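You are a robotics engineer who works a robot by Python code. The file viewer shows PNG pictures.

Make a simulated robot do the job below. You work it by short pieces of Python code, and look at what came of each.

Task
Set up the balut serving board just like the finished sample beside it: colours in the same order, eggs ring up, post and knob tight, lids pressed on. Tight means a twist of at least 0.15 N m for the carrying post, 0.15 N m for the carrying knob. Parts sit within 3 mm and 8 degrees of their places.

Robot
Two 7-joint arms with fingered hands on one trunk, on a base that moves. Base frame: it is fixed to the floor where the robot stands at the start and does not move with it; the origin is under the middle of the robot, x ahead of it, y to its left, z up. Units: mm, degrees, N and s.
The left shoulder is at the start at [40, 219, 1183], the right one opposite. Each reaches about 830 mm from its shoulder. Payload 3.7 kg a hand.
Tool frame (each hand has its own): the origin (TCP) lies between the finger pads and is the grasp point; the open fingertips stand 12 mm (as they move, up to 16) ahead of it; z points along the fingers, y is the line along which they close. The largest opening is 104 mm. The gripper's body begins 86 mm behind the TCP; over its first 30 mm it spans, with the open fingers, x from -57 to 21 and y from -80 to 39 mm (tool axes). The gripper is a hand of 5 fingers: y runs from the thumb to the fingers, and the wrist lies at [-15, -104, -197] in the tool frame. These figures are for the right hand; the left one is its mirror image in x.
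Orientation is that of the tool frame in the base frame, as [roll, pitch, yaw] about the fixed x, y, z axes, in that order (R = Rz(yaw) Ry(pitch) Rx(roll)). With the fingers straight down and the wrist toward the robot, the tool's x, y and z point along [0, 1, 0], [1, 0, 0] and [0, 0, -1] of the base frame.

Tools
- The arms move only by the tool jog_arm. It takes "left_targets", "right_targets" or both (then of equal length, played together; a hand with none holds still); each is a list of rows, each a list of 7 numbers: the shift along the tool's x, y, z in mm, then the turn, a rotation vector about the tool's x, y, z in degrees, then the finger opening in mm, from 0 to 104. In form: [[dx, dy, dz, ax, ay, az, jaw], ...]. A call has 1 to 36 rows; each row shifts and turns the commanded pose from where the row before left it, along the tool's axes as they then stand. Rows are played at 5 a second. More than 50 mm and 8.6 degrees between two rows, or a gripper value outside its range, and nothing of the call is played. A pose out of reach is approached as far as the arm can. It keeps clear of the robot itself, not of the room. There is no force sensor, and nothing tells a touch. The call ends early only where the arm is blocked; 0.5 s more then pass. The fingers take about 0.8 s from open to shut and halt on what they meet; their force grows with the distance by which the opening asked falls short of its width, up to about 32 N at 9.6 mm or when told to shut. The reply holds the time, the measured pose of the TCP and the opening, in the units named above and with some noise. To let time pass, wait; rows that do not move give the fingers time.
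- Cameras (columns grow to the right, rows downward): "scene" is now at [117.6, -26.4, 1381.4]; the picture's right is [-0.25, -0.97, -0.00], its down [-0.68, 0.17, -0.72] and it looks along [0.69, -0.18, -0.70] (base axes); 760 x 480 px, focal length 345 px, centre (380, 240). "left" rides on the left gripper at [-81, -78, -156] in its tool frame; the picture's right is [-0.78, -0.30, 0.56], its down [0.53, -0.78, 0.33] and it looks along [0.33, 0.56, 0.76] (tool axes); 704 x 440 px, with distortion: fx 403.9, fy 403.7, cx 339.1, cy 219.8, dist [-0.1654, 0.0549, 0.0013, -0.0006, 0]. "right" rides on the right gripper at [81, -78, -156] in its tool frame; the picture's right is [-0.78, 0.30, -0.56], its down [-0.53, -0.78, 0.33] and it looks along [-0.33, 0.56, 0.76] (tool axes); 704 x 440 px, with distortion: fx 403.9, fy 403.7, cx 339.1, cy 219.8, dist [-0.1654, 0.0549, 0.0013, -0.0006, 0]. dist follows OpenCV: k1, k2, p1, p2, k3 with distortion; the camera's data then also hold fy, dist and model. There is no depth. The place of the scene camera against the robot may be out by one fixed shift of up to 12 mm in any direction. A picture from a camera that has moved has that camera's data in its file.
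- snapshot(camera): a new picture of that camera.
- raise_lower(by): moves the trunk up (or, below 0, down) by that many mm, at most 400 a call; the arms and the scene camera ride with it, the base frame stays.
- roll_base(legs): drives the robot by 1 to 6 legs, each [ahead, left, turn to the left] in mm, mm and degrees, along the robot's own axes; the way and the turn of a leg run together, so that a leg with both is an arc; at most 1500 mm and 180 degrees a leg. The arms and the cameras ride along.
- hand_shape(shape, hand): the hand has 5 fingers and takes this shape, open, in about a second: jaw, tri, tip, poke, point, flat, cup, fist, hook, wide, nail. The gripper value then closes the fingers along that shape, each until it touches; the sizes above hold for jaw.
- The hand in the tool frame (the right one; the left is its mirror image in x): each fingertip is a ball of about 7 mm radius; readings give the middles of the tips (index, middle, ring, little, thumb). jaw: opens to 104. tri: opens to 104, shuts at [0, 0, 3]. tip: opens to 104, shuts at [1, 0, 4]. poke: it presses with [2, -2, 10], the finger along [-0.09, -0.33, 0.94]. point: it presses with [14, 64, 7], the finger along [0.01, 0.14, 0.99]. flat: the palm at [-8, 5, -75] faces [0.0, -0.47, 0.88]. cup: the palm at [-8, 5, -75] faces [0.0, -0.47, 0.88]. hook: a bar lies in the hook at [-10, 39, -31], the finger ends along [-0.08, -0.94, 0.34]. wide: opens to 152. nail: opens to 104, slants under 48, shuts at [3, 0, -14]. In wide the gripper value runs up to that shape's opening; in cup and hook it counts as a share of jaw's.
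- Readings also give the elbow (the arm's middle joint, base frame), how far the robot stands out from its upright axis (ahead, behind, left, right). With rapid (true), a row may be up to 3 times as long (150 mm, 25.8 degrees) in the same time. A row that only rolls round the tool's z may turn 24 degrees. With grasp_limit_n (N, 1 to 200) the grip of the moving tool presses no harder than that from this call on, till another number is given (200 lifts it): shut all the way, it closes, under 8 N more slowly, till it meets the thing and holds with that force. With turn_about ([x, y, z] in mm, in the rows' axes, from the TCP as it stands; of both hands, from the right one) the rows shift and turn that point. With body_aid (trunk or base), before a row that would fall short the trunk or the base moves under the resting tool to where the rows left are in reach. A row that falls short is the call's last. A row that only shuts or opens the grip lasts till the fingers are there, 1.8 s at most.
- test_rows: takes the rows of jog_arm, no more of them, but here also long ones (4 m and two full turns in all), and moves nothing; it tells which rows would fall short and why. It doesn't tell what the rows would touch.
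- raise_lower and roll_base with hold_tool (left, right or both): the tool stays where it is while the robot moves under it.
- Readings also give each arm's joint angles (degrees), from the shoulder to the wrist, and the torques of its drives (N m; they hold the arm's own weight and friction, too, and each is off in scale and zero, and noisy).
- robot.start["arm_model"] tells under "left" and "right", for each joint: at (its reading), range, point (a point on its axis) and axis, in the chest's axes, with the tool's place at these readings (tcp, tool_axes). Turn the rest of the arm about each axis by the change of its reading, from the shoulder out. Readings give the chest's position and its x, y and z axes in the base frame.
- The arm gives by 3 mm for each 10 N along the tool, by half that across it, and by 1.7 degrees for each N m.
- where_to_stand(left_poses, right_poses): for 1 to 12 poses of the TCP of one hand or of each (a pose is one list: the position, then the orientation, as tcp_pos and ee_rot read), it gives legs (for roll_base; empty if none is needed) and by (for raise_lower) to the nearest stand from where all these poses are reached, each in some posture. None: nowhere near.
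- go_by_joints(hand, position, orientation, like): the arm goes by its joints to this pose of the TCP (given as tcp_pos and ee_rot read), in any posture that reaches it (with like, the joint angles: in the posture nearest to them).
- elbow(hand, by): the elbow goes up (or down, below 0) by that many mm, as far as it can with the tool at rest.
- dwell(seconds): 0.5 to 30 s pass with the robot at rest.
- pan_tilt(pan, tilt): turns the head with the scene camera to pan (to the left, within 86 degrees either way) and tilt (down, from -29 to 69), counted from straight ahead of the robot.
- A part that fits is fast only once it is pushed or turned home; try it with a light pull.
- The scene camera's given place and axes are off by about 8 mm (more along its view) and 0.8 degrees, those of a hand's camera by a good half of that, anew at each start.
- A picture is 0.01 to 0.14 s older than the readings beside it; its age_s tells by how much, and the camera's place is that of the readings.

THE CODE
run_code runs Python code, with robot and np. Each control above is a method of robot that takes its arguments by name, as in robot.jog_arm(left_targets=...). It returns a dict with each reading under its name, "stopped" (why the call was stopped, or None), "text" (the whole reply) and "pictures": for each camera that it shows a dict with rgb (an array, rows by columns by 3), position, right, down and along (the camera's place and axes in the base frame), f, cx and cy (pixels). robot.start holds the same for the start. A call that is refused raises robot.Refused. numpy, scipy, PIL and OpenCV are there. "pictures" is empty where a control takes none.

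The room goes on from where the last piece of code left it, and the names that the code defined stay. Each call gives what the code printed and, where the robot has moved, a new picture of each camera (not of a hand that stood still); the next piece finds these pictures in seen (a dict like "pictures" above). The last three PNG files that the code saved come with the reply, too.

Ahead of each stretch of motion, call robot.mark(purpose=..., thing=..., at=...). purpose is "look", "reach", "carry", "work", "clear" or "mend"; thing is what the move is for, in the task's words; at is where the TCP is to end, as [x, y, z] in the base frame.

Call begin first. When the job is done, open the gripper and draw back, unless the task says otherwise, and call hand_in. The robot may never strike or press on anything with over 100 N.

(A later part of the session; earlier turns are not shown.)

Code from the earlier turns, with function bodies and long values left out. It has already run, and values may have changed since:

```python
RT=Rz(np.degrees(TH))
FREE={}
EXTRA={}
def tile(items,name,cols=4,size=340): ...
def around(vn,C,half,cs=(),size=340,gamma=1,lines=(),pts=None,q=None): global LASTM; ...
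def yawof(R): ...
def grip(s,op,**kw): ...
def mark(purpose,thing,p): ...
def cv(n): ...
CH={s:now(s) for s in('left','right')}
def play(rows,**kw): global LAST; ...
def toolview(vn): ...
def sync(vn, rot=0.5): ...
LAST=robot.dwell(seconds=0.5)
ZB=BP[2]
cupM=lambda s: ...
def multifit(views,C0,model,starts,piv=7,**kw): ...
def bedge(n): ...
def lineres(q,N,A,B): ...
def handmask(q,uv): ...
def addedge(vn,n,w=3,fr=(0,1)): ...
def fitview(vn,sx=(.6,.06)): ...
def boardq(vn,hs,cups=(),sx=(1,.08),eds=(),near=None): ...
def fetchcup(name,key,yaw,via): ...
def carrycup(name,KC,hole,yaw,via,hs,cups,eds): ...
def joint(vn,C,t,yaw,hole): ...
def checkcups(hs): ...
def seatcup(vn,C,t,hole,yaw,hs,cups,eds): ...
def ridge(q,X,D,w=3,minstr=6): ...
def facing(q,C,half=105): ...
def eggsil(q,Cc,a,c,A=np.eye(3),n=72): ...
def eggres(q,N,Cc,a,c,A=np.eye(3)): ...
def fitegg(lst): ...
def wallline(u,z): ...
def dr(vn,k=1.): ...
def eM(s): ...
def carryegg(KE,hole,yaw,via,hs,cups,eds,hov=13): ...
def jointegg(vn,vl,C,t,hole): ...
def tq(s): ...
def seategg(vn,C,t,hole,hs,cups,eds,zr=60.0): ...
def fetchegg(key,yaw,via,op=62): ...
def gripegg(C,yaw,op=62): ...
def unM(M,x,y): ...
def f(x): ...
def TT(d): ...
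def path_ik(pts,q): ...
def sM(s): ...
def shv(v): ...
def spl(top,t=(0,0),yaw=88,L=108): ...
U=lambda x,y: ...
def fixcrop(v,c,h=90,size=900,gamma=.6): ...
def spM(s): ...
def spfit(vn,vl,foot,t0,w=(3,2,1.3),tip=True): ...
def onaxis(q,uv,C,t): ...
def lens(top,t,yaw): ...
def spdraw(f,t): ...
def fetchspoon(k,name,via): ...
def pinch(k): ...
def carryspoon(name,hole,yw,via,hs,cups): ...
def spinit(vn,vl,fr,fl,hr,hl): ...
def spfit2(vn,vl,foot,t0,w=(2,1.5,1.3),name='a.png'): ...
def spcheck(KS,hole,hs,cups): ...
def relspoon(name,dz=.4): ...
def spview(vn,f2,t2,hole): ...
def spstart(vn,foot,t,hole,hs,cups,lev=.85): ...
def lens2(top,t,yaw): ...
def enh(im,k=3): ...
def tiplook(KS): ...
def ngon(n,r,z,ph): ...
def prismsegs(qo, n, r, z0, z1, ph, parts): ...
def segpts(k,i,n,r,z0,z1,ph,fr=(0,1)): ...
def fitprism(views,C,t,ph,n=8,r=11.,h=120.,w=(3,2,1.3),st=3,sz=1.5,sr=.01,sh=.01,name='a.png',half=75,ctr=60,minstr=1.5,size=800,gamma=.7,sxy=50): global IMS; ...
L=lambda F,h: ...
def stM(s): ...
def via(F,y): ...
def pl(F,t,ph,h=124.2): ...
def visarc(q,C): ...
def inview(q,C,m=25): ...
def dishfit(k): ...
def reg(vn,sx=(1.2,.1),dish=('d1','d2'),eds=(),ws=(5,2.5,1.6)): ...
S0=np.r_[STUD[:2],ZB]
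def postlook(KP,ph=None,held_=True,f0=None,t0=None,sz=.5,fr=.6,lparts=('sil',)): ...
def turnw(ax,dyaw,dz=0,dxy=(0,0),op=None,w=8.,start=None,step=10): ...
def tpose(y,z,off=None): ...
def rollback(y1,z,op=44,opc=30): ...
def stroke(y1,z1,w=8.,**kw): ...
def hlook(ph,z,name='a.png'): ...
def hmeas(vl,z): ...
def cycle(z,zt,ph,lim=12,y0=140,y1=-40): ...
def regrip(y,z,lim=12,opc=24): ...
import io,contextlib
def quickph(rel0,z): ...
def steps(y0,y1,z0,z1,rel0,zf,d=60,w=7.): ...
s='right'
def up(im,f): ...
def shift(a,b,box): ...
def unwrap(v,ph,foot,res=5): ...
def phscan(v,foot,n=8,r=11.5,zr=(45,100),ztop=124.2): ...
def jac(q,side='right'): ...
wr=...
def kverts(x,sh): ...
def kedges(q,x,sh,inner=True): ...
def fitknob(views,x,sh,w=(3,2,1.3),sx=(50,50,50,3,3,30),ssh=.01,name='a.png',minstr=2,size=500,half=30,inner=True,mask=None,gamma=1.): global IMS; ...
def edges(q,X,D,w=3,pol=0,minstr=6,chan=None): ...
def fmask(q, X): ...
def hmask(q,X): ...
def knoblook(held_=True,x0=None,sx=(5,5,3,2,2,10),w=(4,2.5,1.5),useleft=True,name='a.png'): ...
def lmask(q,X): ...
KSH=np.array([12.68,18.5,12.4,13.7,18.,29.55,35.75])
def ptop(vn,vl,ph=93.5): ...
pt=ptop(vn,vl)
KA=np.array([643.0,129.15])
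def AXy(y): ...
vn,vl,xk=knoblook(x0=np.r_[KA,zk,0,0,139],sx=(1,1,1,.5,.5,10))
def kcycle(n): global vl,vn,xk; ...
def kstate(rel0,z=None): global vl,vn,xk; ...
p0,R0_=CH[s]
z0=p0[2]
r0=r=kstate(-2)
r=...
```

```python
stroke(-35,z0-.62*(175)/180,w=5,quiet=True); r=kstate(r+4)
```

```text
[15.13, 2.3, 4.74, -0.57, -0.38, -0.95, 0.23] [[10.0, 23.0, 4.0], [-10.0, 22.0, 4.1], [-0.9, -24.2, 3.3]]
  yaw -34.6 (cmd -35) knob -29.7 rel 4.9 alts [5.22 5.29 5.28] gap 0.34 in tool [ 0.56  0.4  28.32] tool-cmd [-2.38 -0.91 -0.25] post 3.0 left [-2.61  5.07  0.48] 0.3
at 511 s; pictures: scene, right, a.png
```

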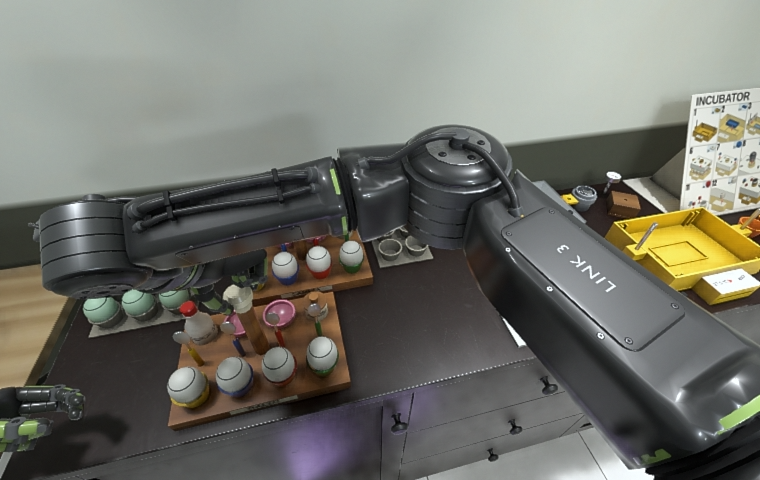

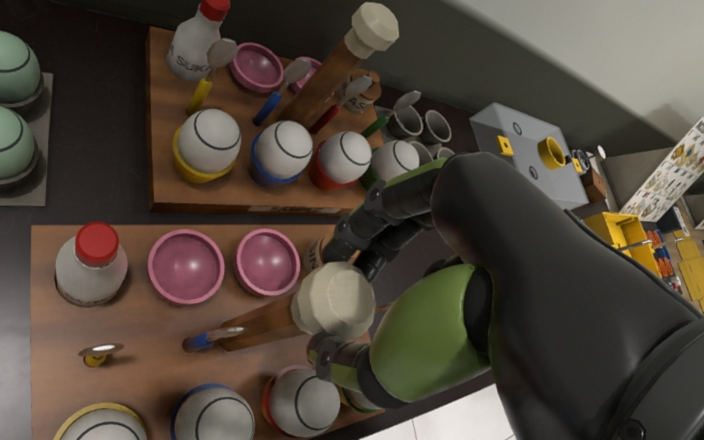

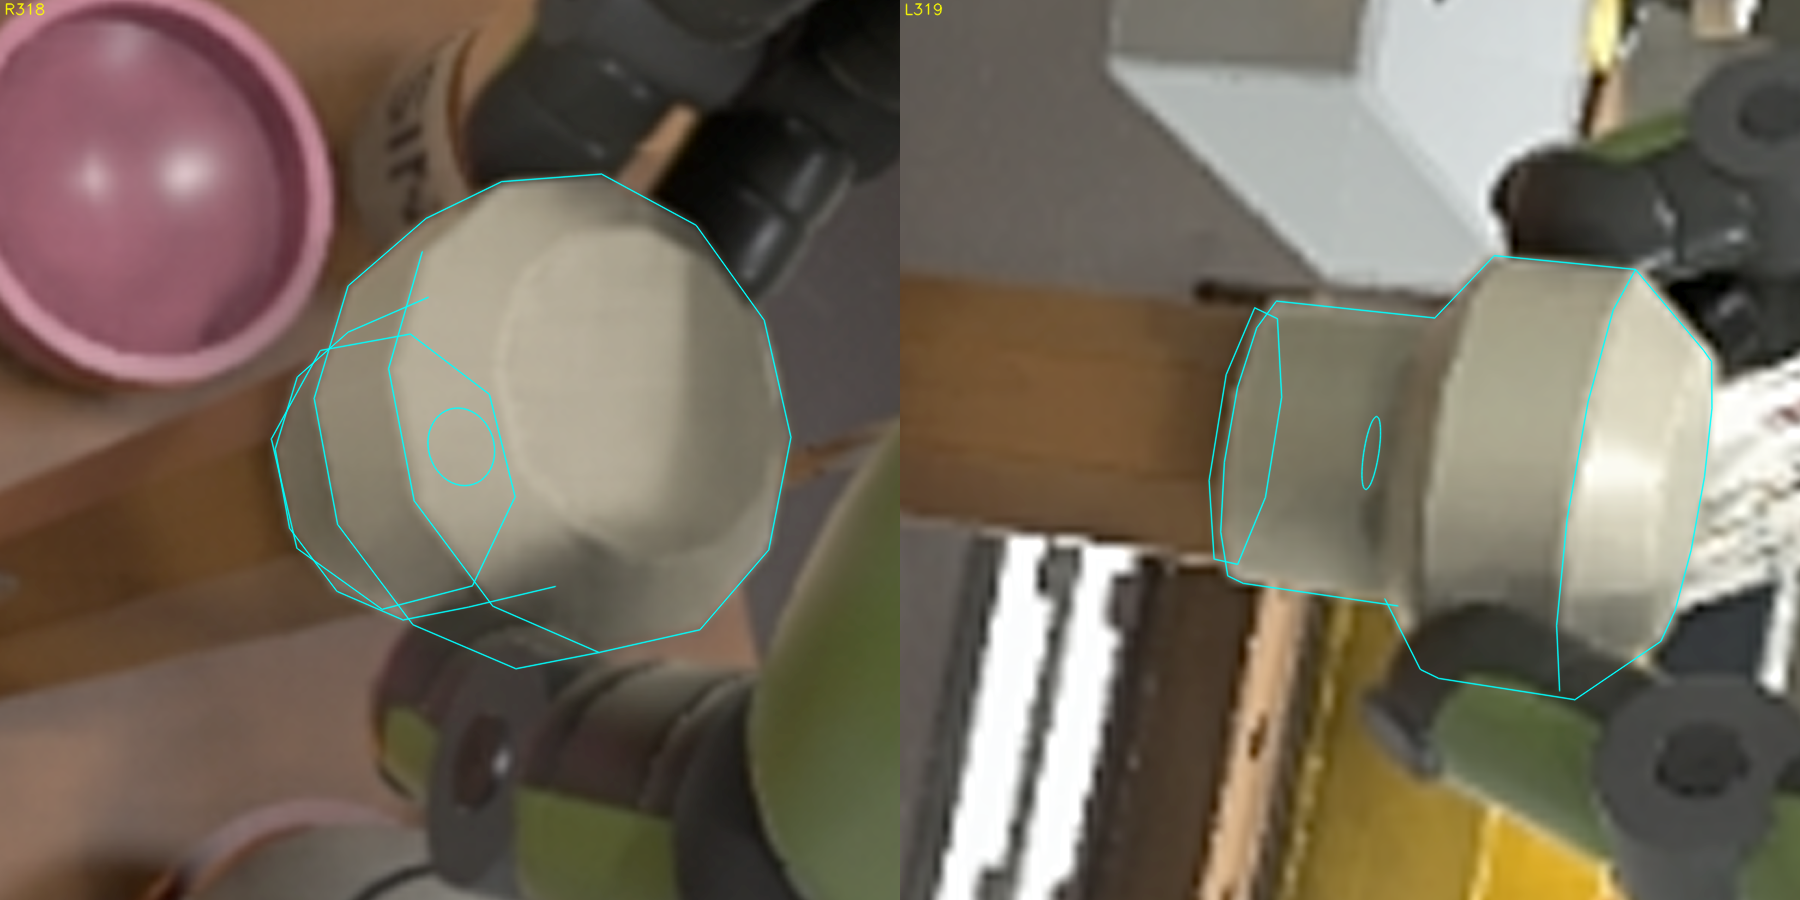

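```python
zk=xk[2]
mark('work','carrying knob',np.r_[KA,zk+28])
rollback(92,zk+28.0,op=56,opc=44)
r=kstate(-2)
def tqavg(n=4):
    global LAST
    T=[]
    for i in range(n):
        LAST=robot.dwell(seconds=.5); T.append(LAST['right_joint torques'])
    T=np.array(T); print('  tq',np.round(T.mean(0),2).tolist(),'sd',np.round(T.std(0),2).tolist()); return T.mean(0)
print(tq(s)); T0=tqavg(3)
```

```text
right cmd [ 643.1  128.6 1028.7] yaw 92.0 | cam-cmd [-1.1 -4.1  0.1] read-cmd [-1.  -5.  -0.1] rot [-0.05, -0.43, -0.42] | open 42.5 q [87, 13, -83, 85, 100, -61, -24] elb [542.0, -253.0, 1201.0]
  yaw 92.1 (cmd 92) knob 89.7 rel -2.3 alts [-1.98 -1.96 -1.93] gap 0.51 in tool [-0.76  1.4  28.66] tool-cmd [-0.97 -0.86  0.82] post 1.0 left [-2.8   4.98  1.18] 0.31
[16.87, 0.88, 5.78, 0.58, 0.18, 0.63, 0.21]
  tq [16.83, 1.17, 5.85, 0.51, 0.26, 0.61, 0.18] sd [0.2, 0.22, 0.07, 0.12, 0.03, 0.01, 0.02]
at 517 s; pictures: scene, right, a.png
```

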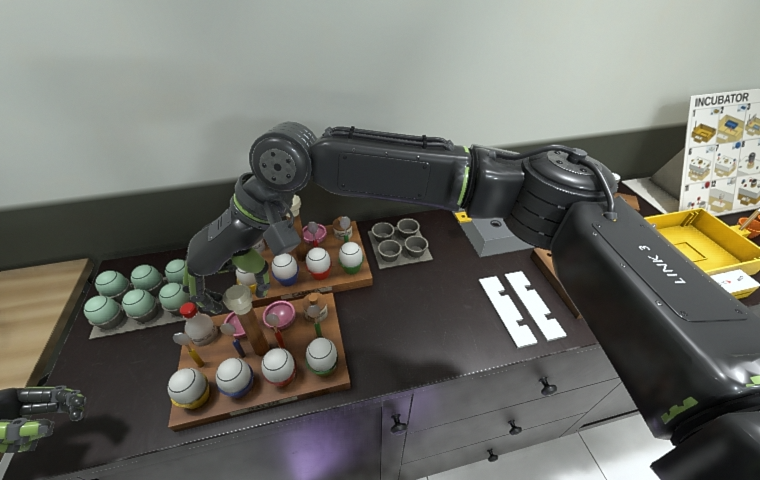

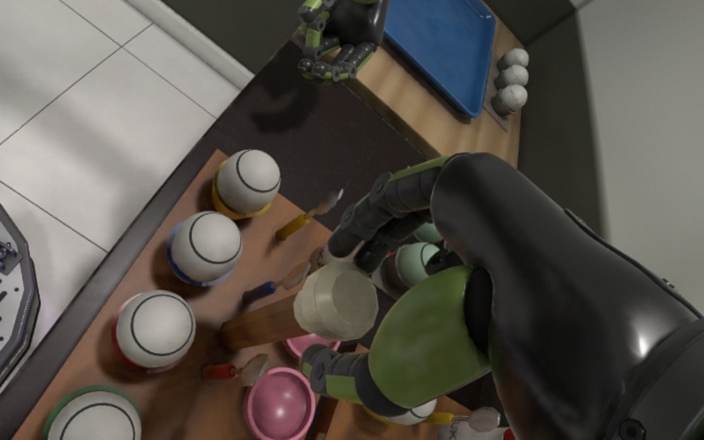

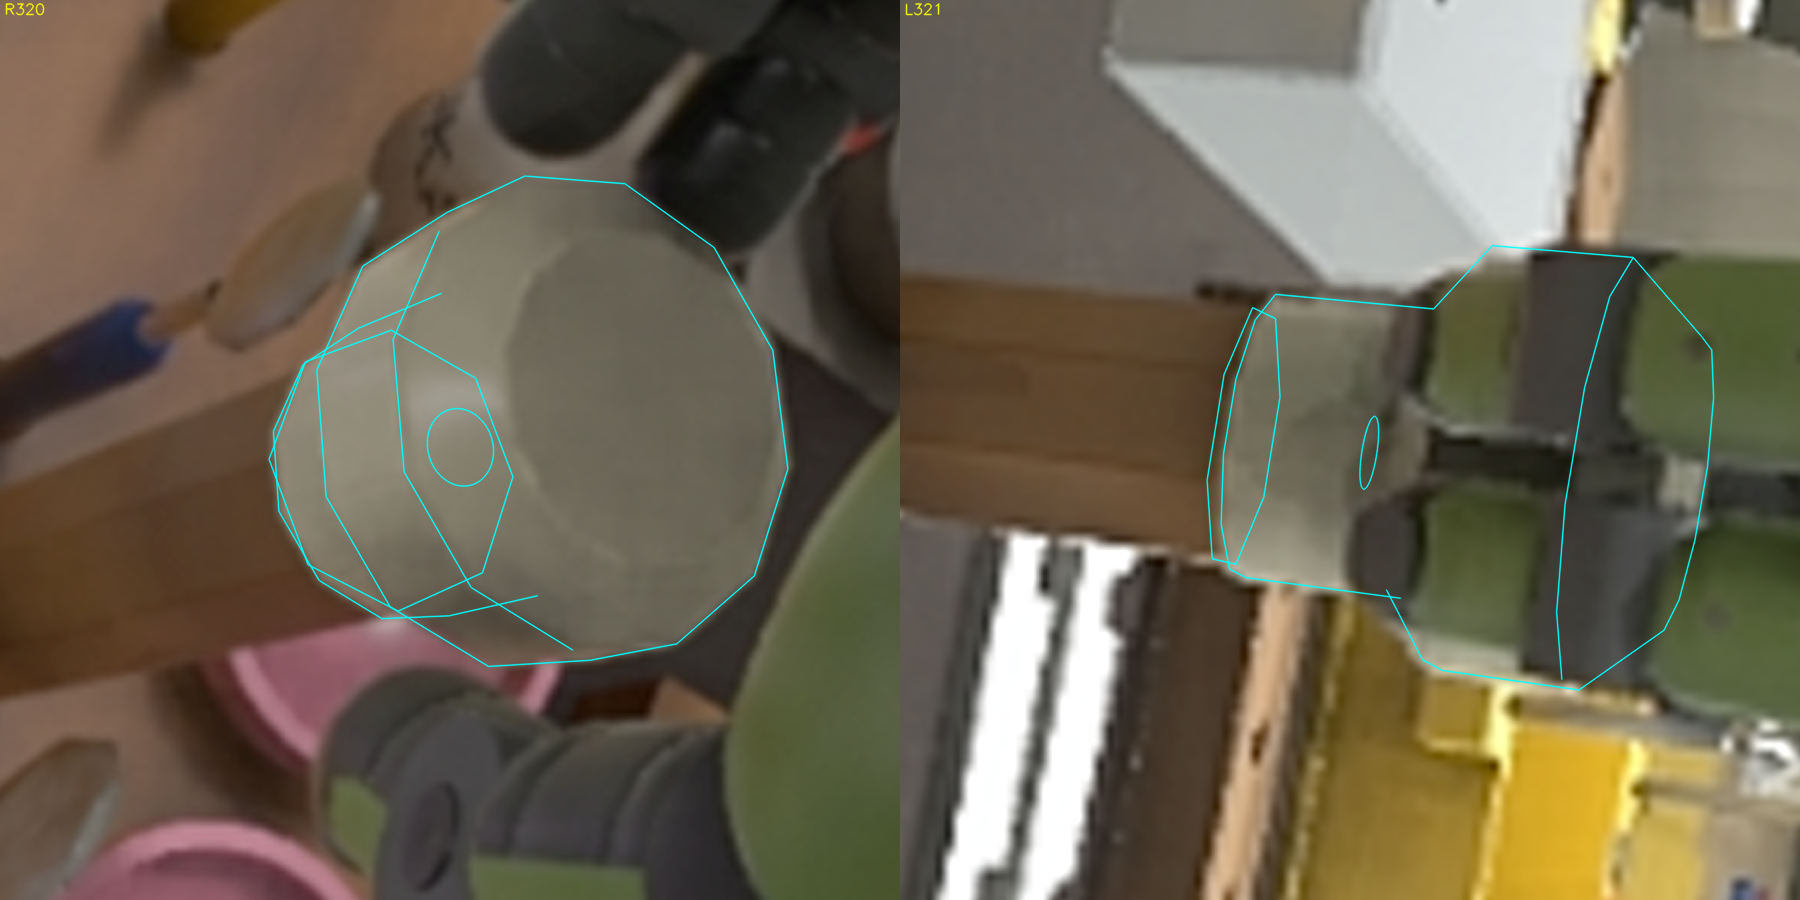

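```python
with contextlib.redirect_stdout(io.StringIO()): sync(vn,.5)
play({s:[[-.9,.7,.8,0,0,0,40]]}); grip(s,20,grasp_limit_n=20); print(tq(s))
z0=CH[s][0][2]; r0=r=kstate(-2)
for y in (82,72):
    stroke(y,z0,w=4,quiet=True); r=kstate(r+3)
    d=np.array(LAST['right_joint torques'])-T0; print('  wrench',np.round(wr(jac(LAST['right_joint angles']),d)[0],2).tolist())
    if LAST['right_fingertips'][4][0]<-3.2 or r-r0>9: break
```

```text
right opening 30.2 tips [[8.9, 22.5, 4.5], [-8.6, 23.2, 4.7], [0.4, -23.4, 3.2]]
[18.05, 0.69, 6.65, 0.46, 0.33, 0.83, 0.26]
  yaw 92.0 (cmd 92) knob 89.9 rel -2.1 alts [-1.75 -1.89 -1.92] gap 0.41 in tool [ 0.5   1.23 27.07] tool-cmd [ 0.32 -0.52 -0.9 ] post 1.5 left [-2.53  4.99  1.05] 0.3
[18.37, 2.04, 7.25, -0.36, -0.29, 1.1, 0.3] [[10.0, 21.4, 3.7], [-9.0, 22.6, 4.1], [-3.6, -23.2, 2.0]]
  yaw 82.3 (cmd 82) knob 90.7 rel 8.4 alts [8.36 8.42 8.14] gap 0.42 in tool [-1.12  1.29 27.05] tool-cmd [-1.24 -0.07 -0.89] post 4.0 left [-2.82  5.18  0.91] 0.32
  wrench [-2.41, 0.66, -2.69, 0.01, -0.03, 0.23]
at 520 s; pictures: scene, right, a.png
```

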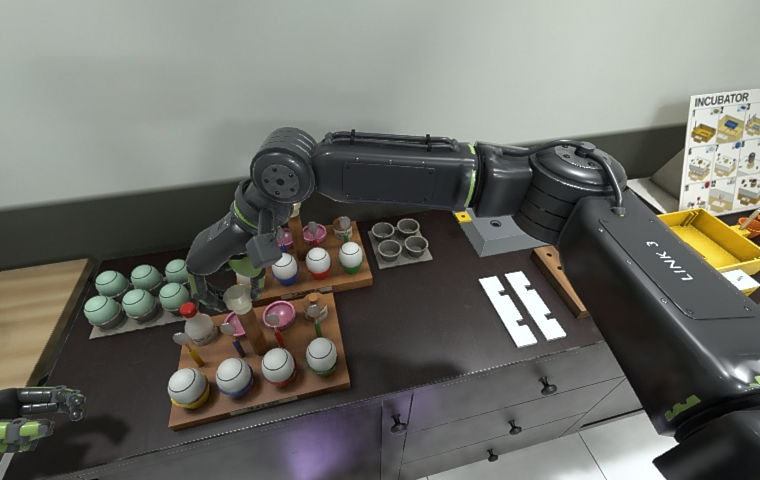

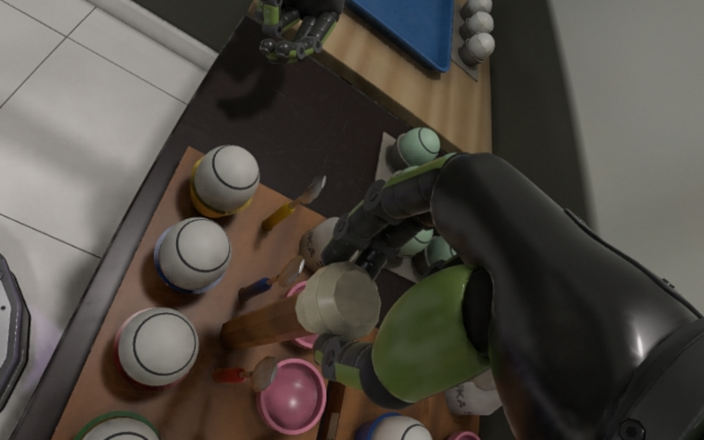

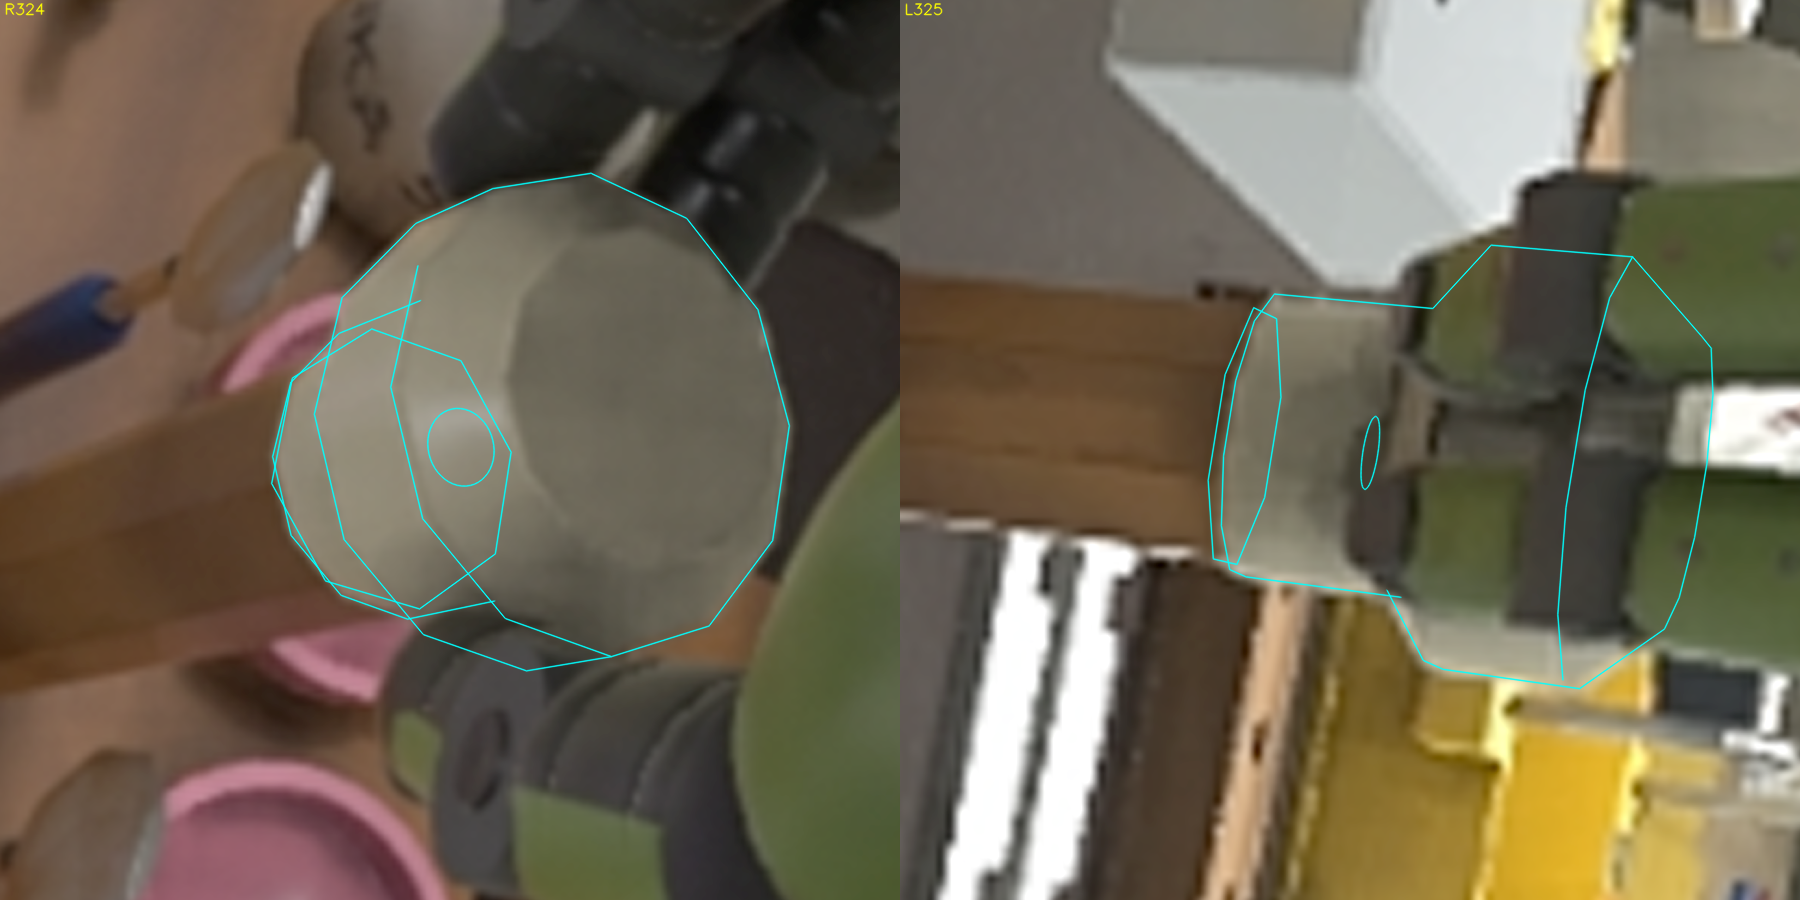

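```python
T1=tqavg(3); q1=list(LAST['right_joint angles']); print('  wrench',np.round(wr(jac(q1),T1-T0)[0],2).tolist())
stroke(77,z0,w=2.5,quiet=True); r=kstate(r+3)
T2=tqavg(3); q2=list(LAST['right_joint angles']); print('  wrench',np.round(wr(jac(q2),T2-T0)[0],2).tolist(),LAST['right_fingertips'])
```

```text
tq [17.62, 1.35, 7.01, -0.13, -0.0, 0.98, 0.35] sd [0.23, 0.24, 0.28, 0.38, 0.11, 0.04, 0.06]
  wrench [-1.29, 0.87, -1.85, 0.01, -0.01, 0.24]
[18.26, 1.14, 6.7, 0.7, 0.2, 1.18, 0.54] [[9.5, 21.6, 4.0], [-9.1, 22.2, 3.9], [0.0, -22.5, 3.4]]
  yaw 77.7 (cmd 77) knob 82.4 rel 4.7 alts [4.88 4.95 4.94] gap 0.50 in tool [ 0.12  1.26 27.03] tool-cmd [-0.18 -0.23 -0.83] post 2.0 left [-2.63  5.14  1.02] 0.3
  tq [17.36, 0.39, 7.35, 0.31, 0.23, 1.09, 0.48] sd [0.1, 0.1, 0.06, 0.08, 0.02, 0.01, 0.02]
  wrench [0.21, 1.8, -2.09, 0.02, -0.02, 0.32] [[8.9, 21.5, 3.4], [-9.1, 22.2, 3.9], [-24.9, -5.4, -65.4], [-36.8, -5.8, -70.3], [0.0, -22.5, 3.4]]
at 524 s; pictures: scene, right, a.png
```

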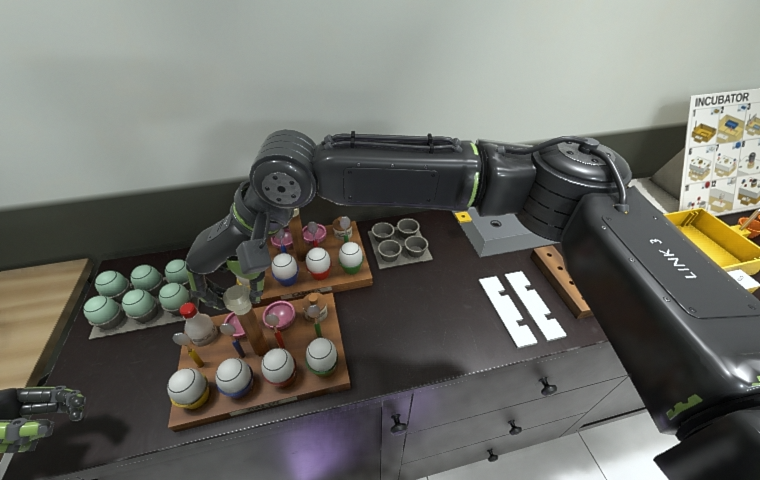

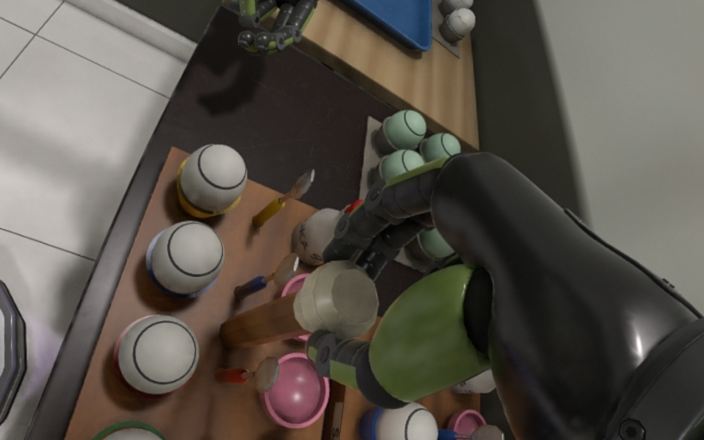

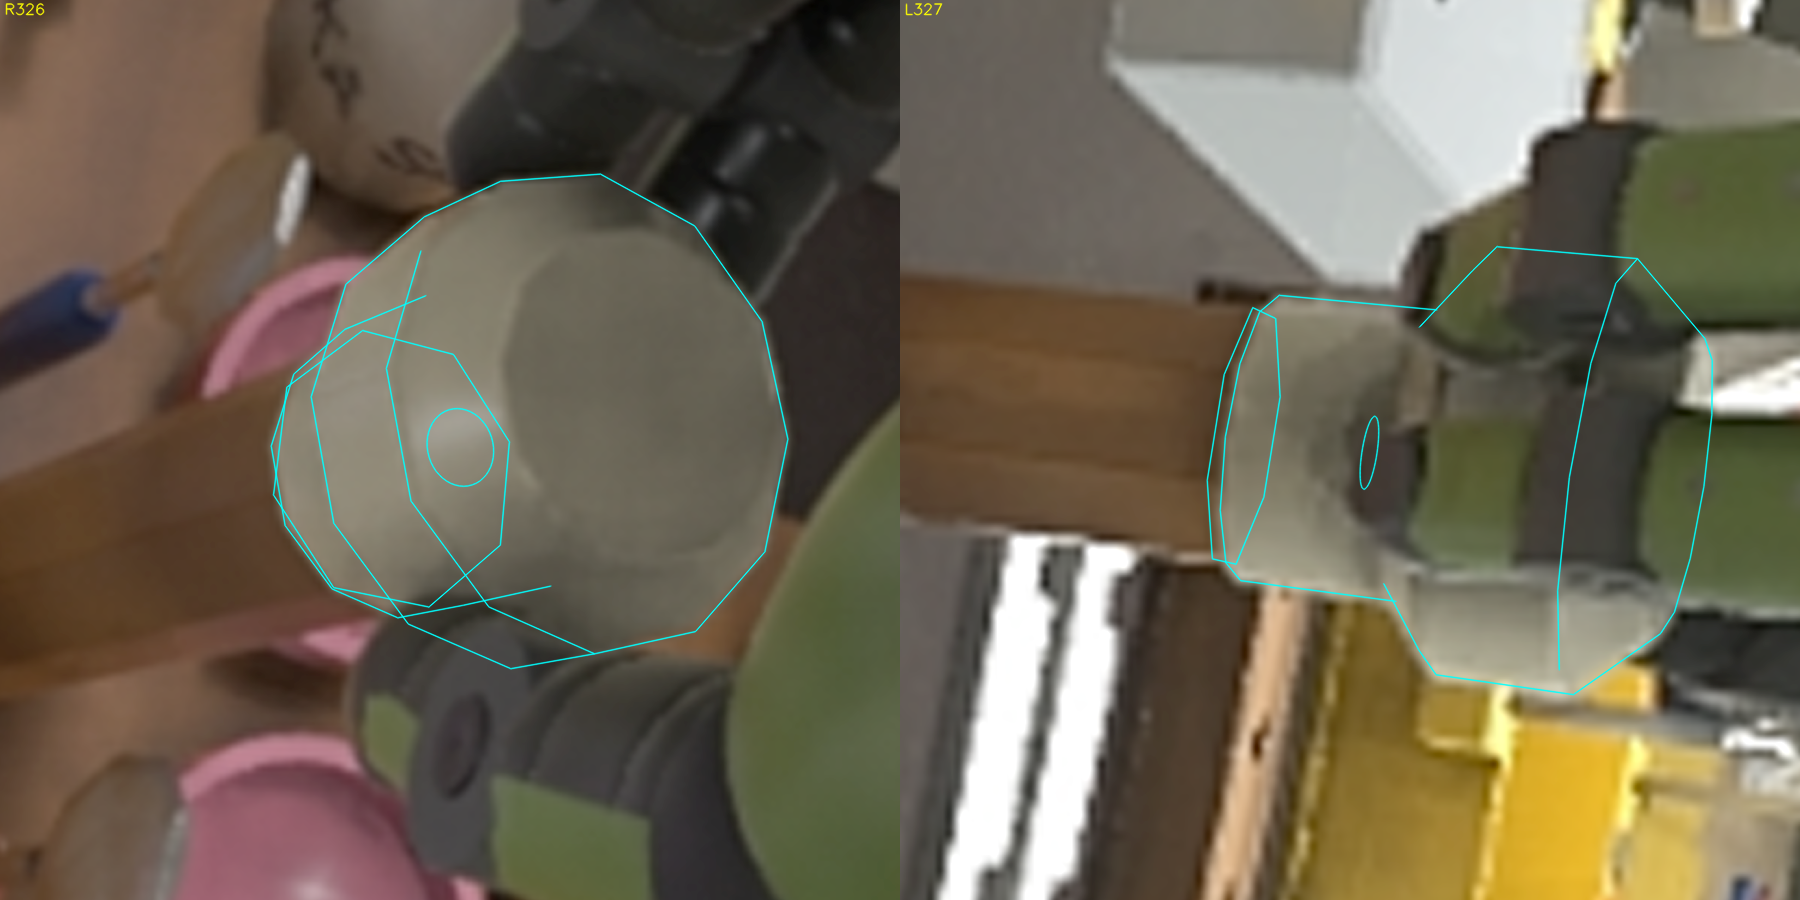

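```python
mark('clear','carrying knob',CH[s][0]+[0,0,45])
play({s:[[0,0,0,0,0,0,40],[0,0,0,0,0,0,54]]},grasp_limit_n=12)
r=kstate(r); print(tq(s),LAST['right_fingertips'])
T3=tqavg(2); print('  twist held before letting go',np.round(wr(jac(q2),T2-T3)[0],2).tolist())
ims=[around(k,S0+[0,0,95],26,lines=[np.array([S0+P,S0+P+[0,0,125]]) for P in ngon(8,11.5,0,93.5)[:8] if (cv(k)['position']-S0)[:2]@P[:2]>0],size=480,gamma=.55) for k in('L287','L307','L325',vl)]
ims+=[enh(around(k,S0+[0,0,108],18,size=480,gamma=.6)) if False else around(k,S0+[0,0,108],18,size=480,gamma=.6) for k in('L287','L307','L325',vl)]
tile(ims,'b.png',4,480)
```

```text
yaw 76.9 (cmd 77) knob 82.3 rel 5.4 alts [5.63 5.66 5.7 ] gap 0.54 in tool [-0.25  1.47 27.77] tool-cmd [-0.53 -0.37 -0.05] post 1.0 left [-2.62  5.09  1.06] 0.3
[16.34, 1.3, 6.19, 0.23, 0.03, 0.67, 0.18] [[9.2, 33.9, 3.6], [-9.2, 33.7, 4.3], [-24.5, -7.8, -55.4], [-36.0, -9.2, -61.7], [0.3, -35.1, 3.4]]
  tq [16.74, 1.12, 5.97, 0.24, -0.0, 0.7, 0.18] sd [0.07, 0.15, 0.04, 0.04, 0.02, 0.01, 0.02]
  twist held before letting go [1.03, 0.96, -2.48, 0.01, 0.0, 0.28]
at 526 s; pictures: scene, right, a.png, b.png
```

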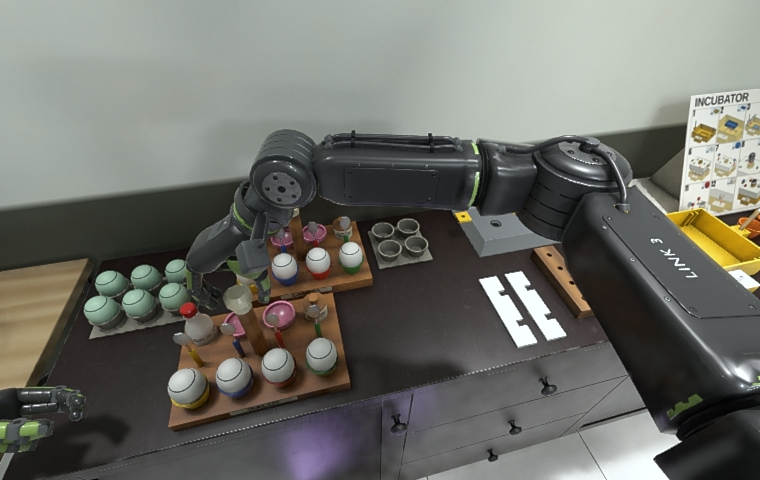

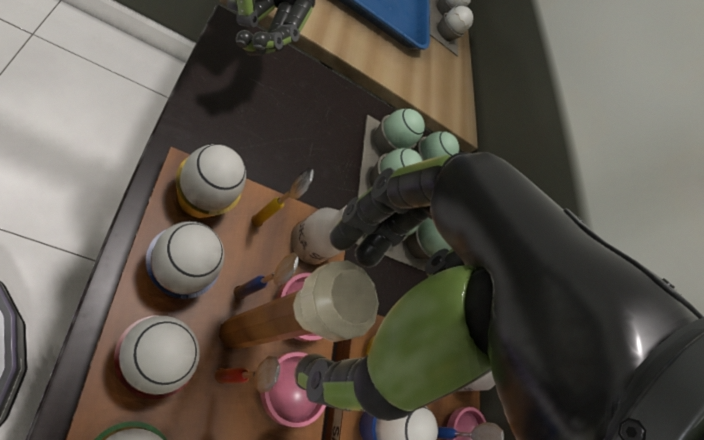

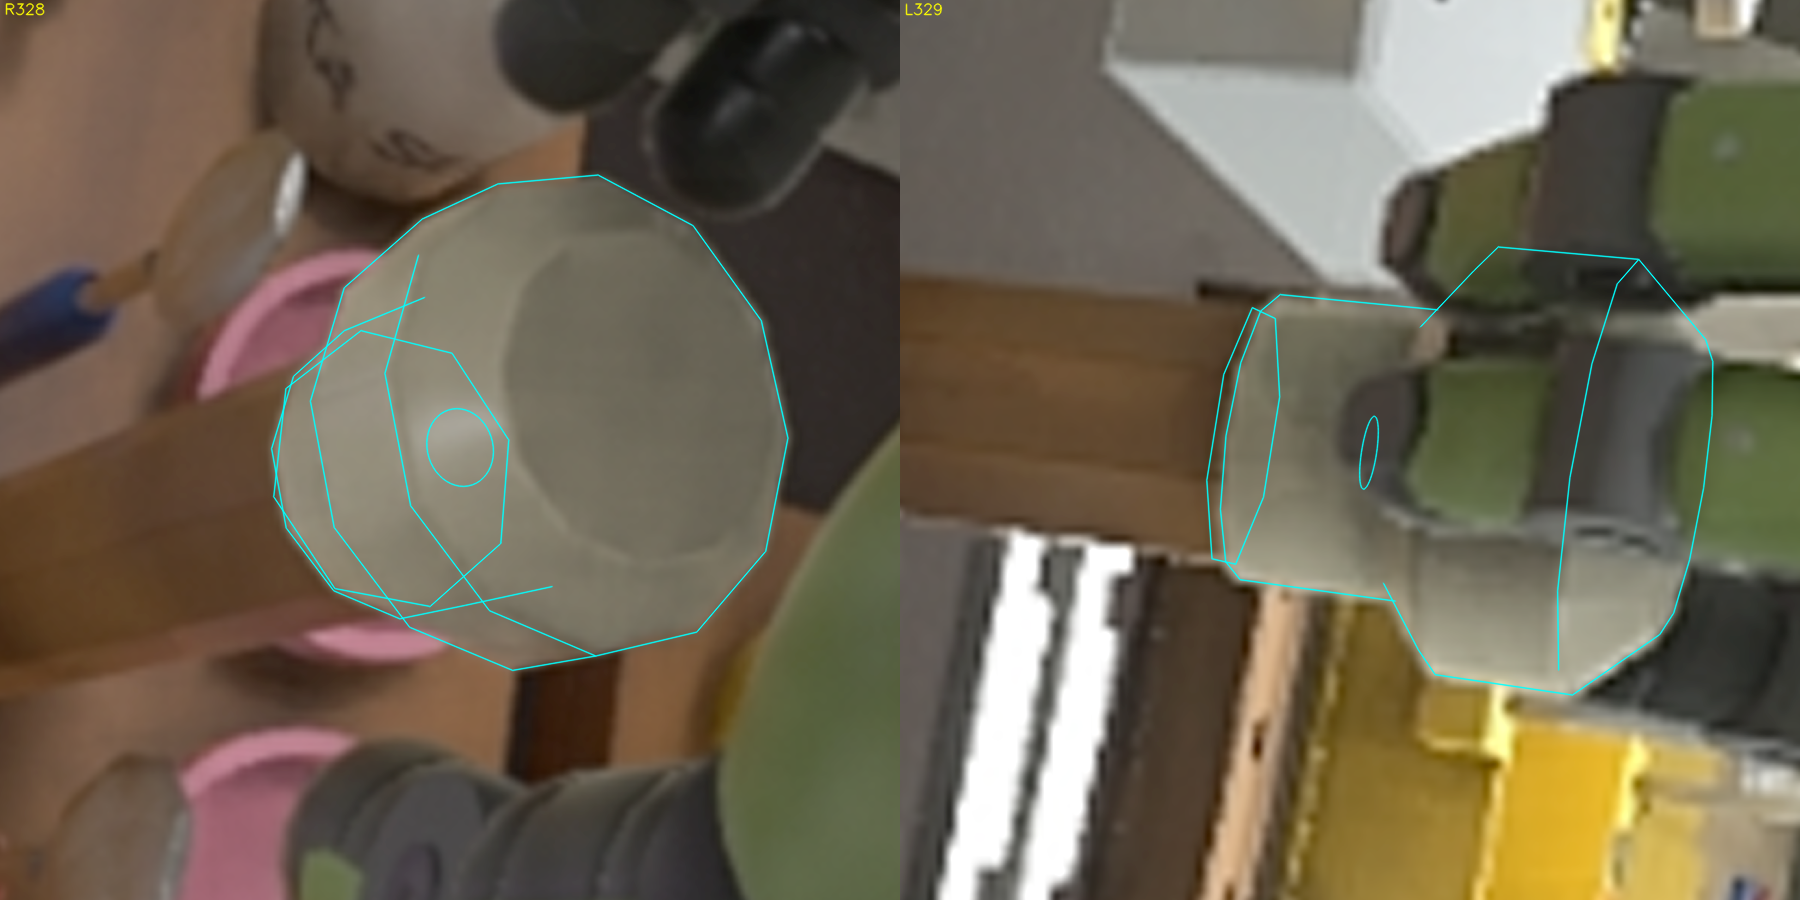

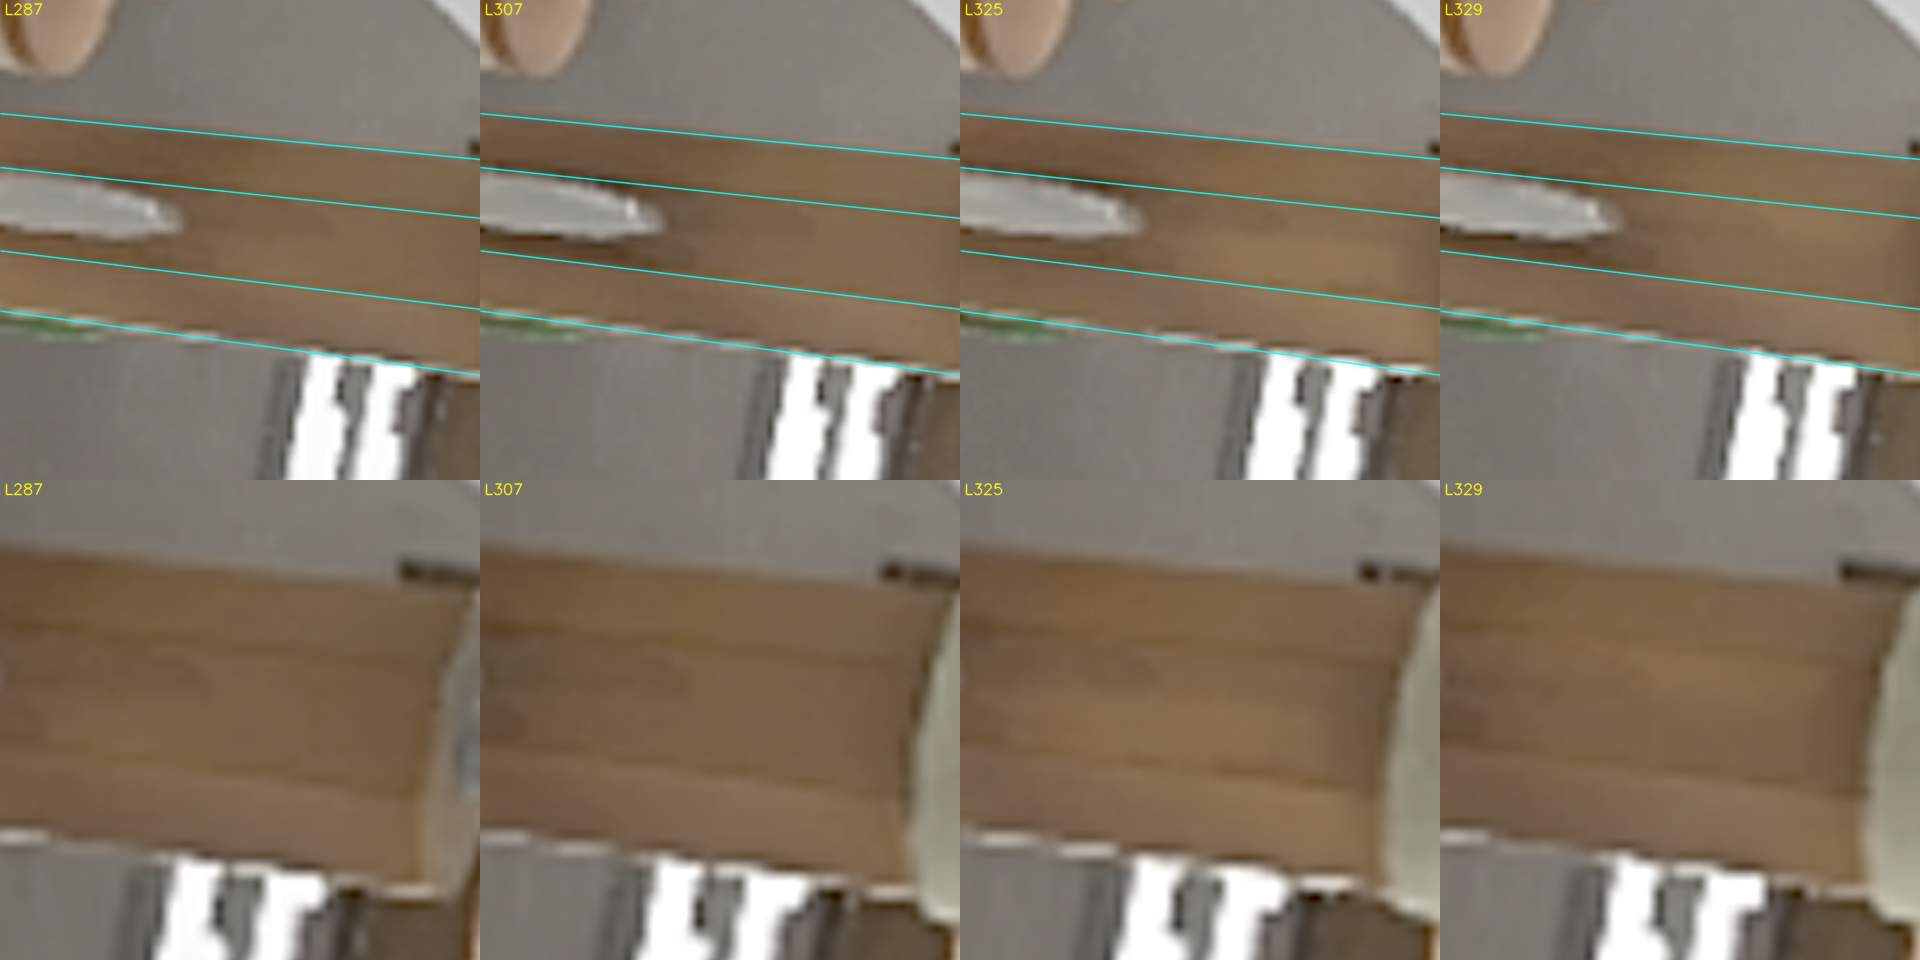

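```python
print({k:np.round(v[:4],1).tolist() for k,v in FREE.items()})
pts={'Y':FREE['eY'][:3]-[0,0,20],'G':FREE['eG'][:3]-[0,0,20],'bottle':np.array([695,235,ZB+50]),'spoons':np.array([640,215,ZB+55]),'jar':np.array([695,25,ZB+25])}
ims=[around(v,p,55,size=390,gamma=.8) for v in('L241',vl) for p in pts.values()]
tile(ims,'a.png',5,390)
pts={'Y':FREE['eY'][:3]-[0,0,10],'B':FREE['eB'][:3]-[0,0,10],'R':FREE['eR'][:3]-[0,0,10],'sY':np.array([640,235,ZB+50]),'sR':np.array([640,95,ZB+50])}
ims=[around(v,p,45,[(FREE[k][:3],17.4) for k in('eY','eB','eR')],size=390,gamma=.8) for v in('R249',vn) for p in pts.values()]
tile(ims,'b.png',5,390)
```

```text
{'cY': [695.2, -64.0, 892.7, 26.3], 'cB': [570.1, -71.4, 893.0, 26.4], 'cG': [574.1, -148.0, 893.4, 26.3], 'cR': [687.4, -163.4, 893.3, 26.4], 'jar': [716.4, 307.3, 890.9, 21.0], 'jarin': [716.2, 307.0, 891.3, 17.6], 'd1': [696.5, 162.5, 895.1, 28.0], 'd2': [696.3, 95.8, 895.0, 28.0], 'kY': [586.9, 229.2, 905.0, 26.3], 'kB': [586.5, 163.3, 905.0, 26.3], 'kR': [586.7, 96.8, 905.0, 26.3], 'kG': [586.6, 30.9, 905.0, 26.3], 'eY': [586.4, 228.9, 935.4, 17.4], 'eB': [586.3, 163.6, 935.4, 17.4], 'eR': [586.0, 98.0, 935.1, 17.4], 'eG': [587.5, 30.3, 935.2, 17.4]}
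at 526 s; pictures: a.png, b.png
```

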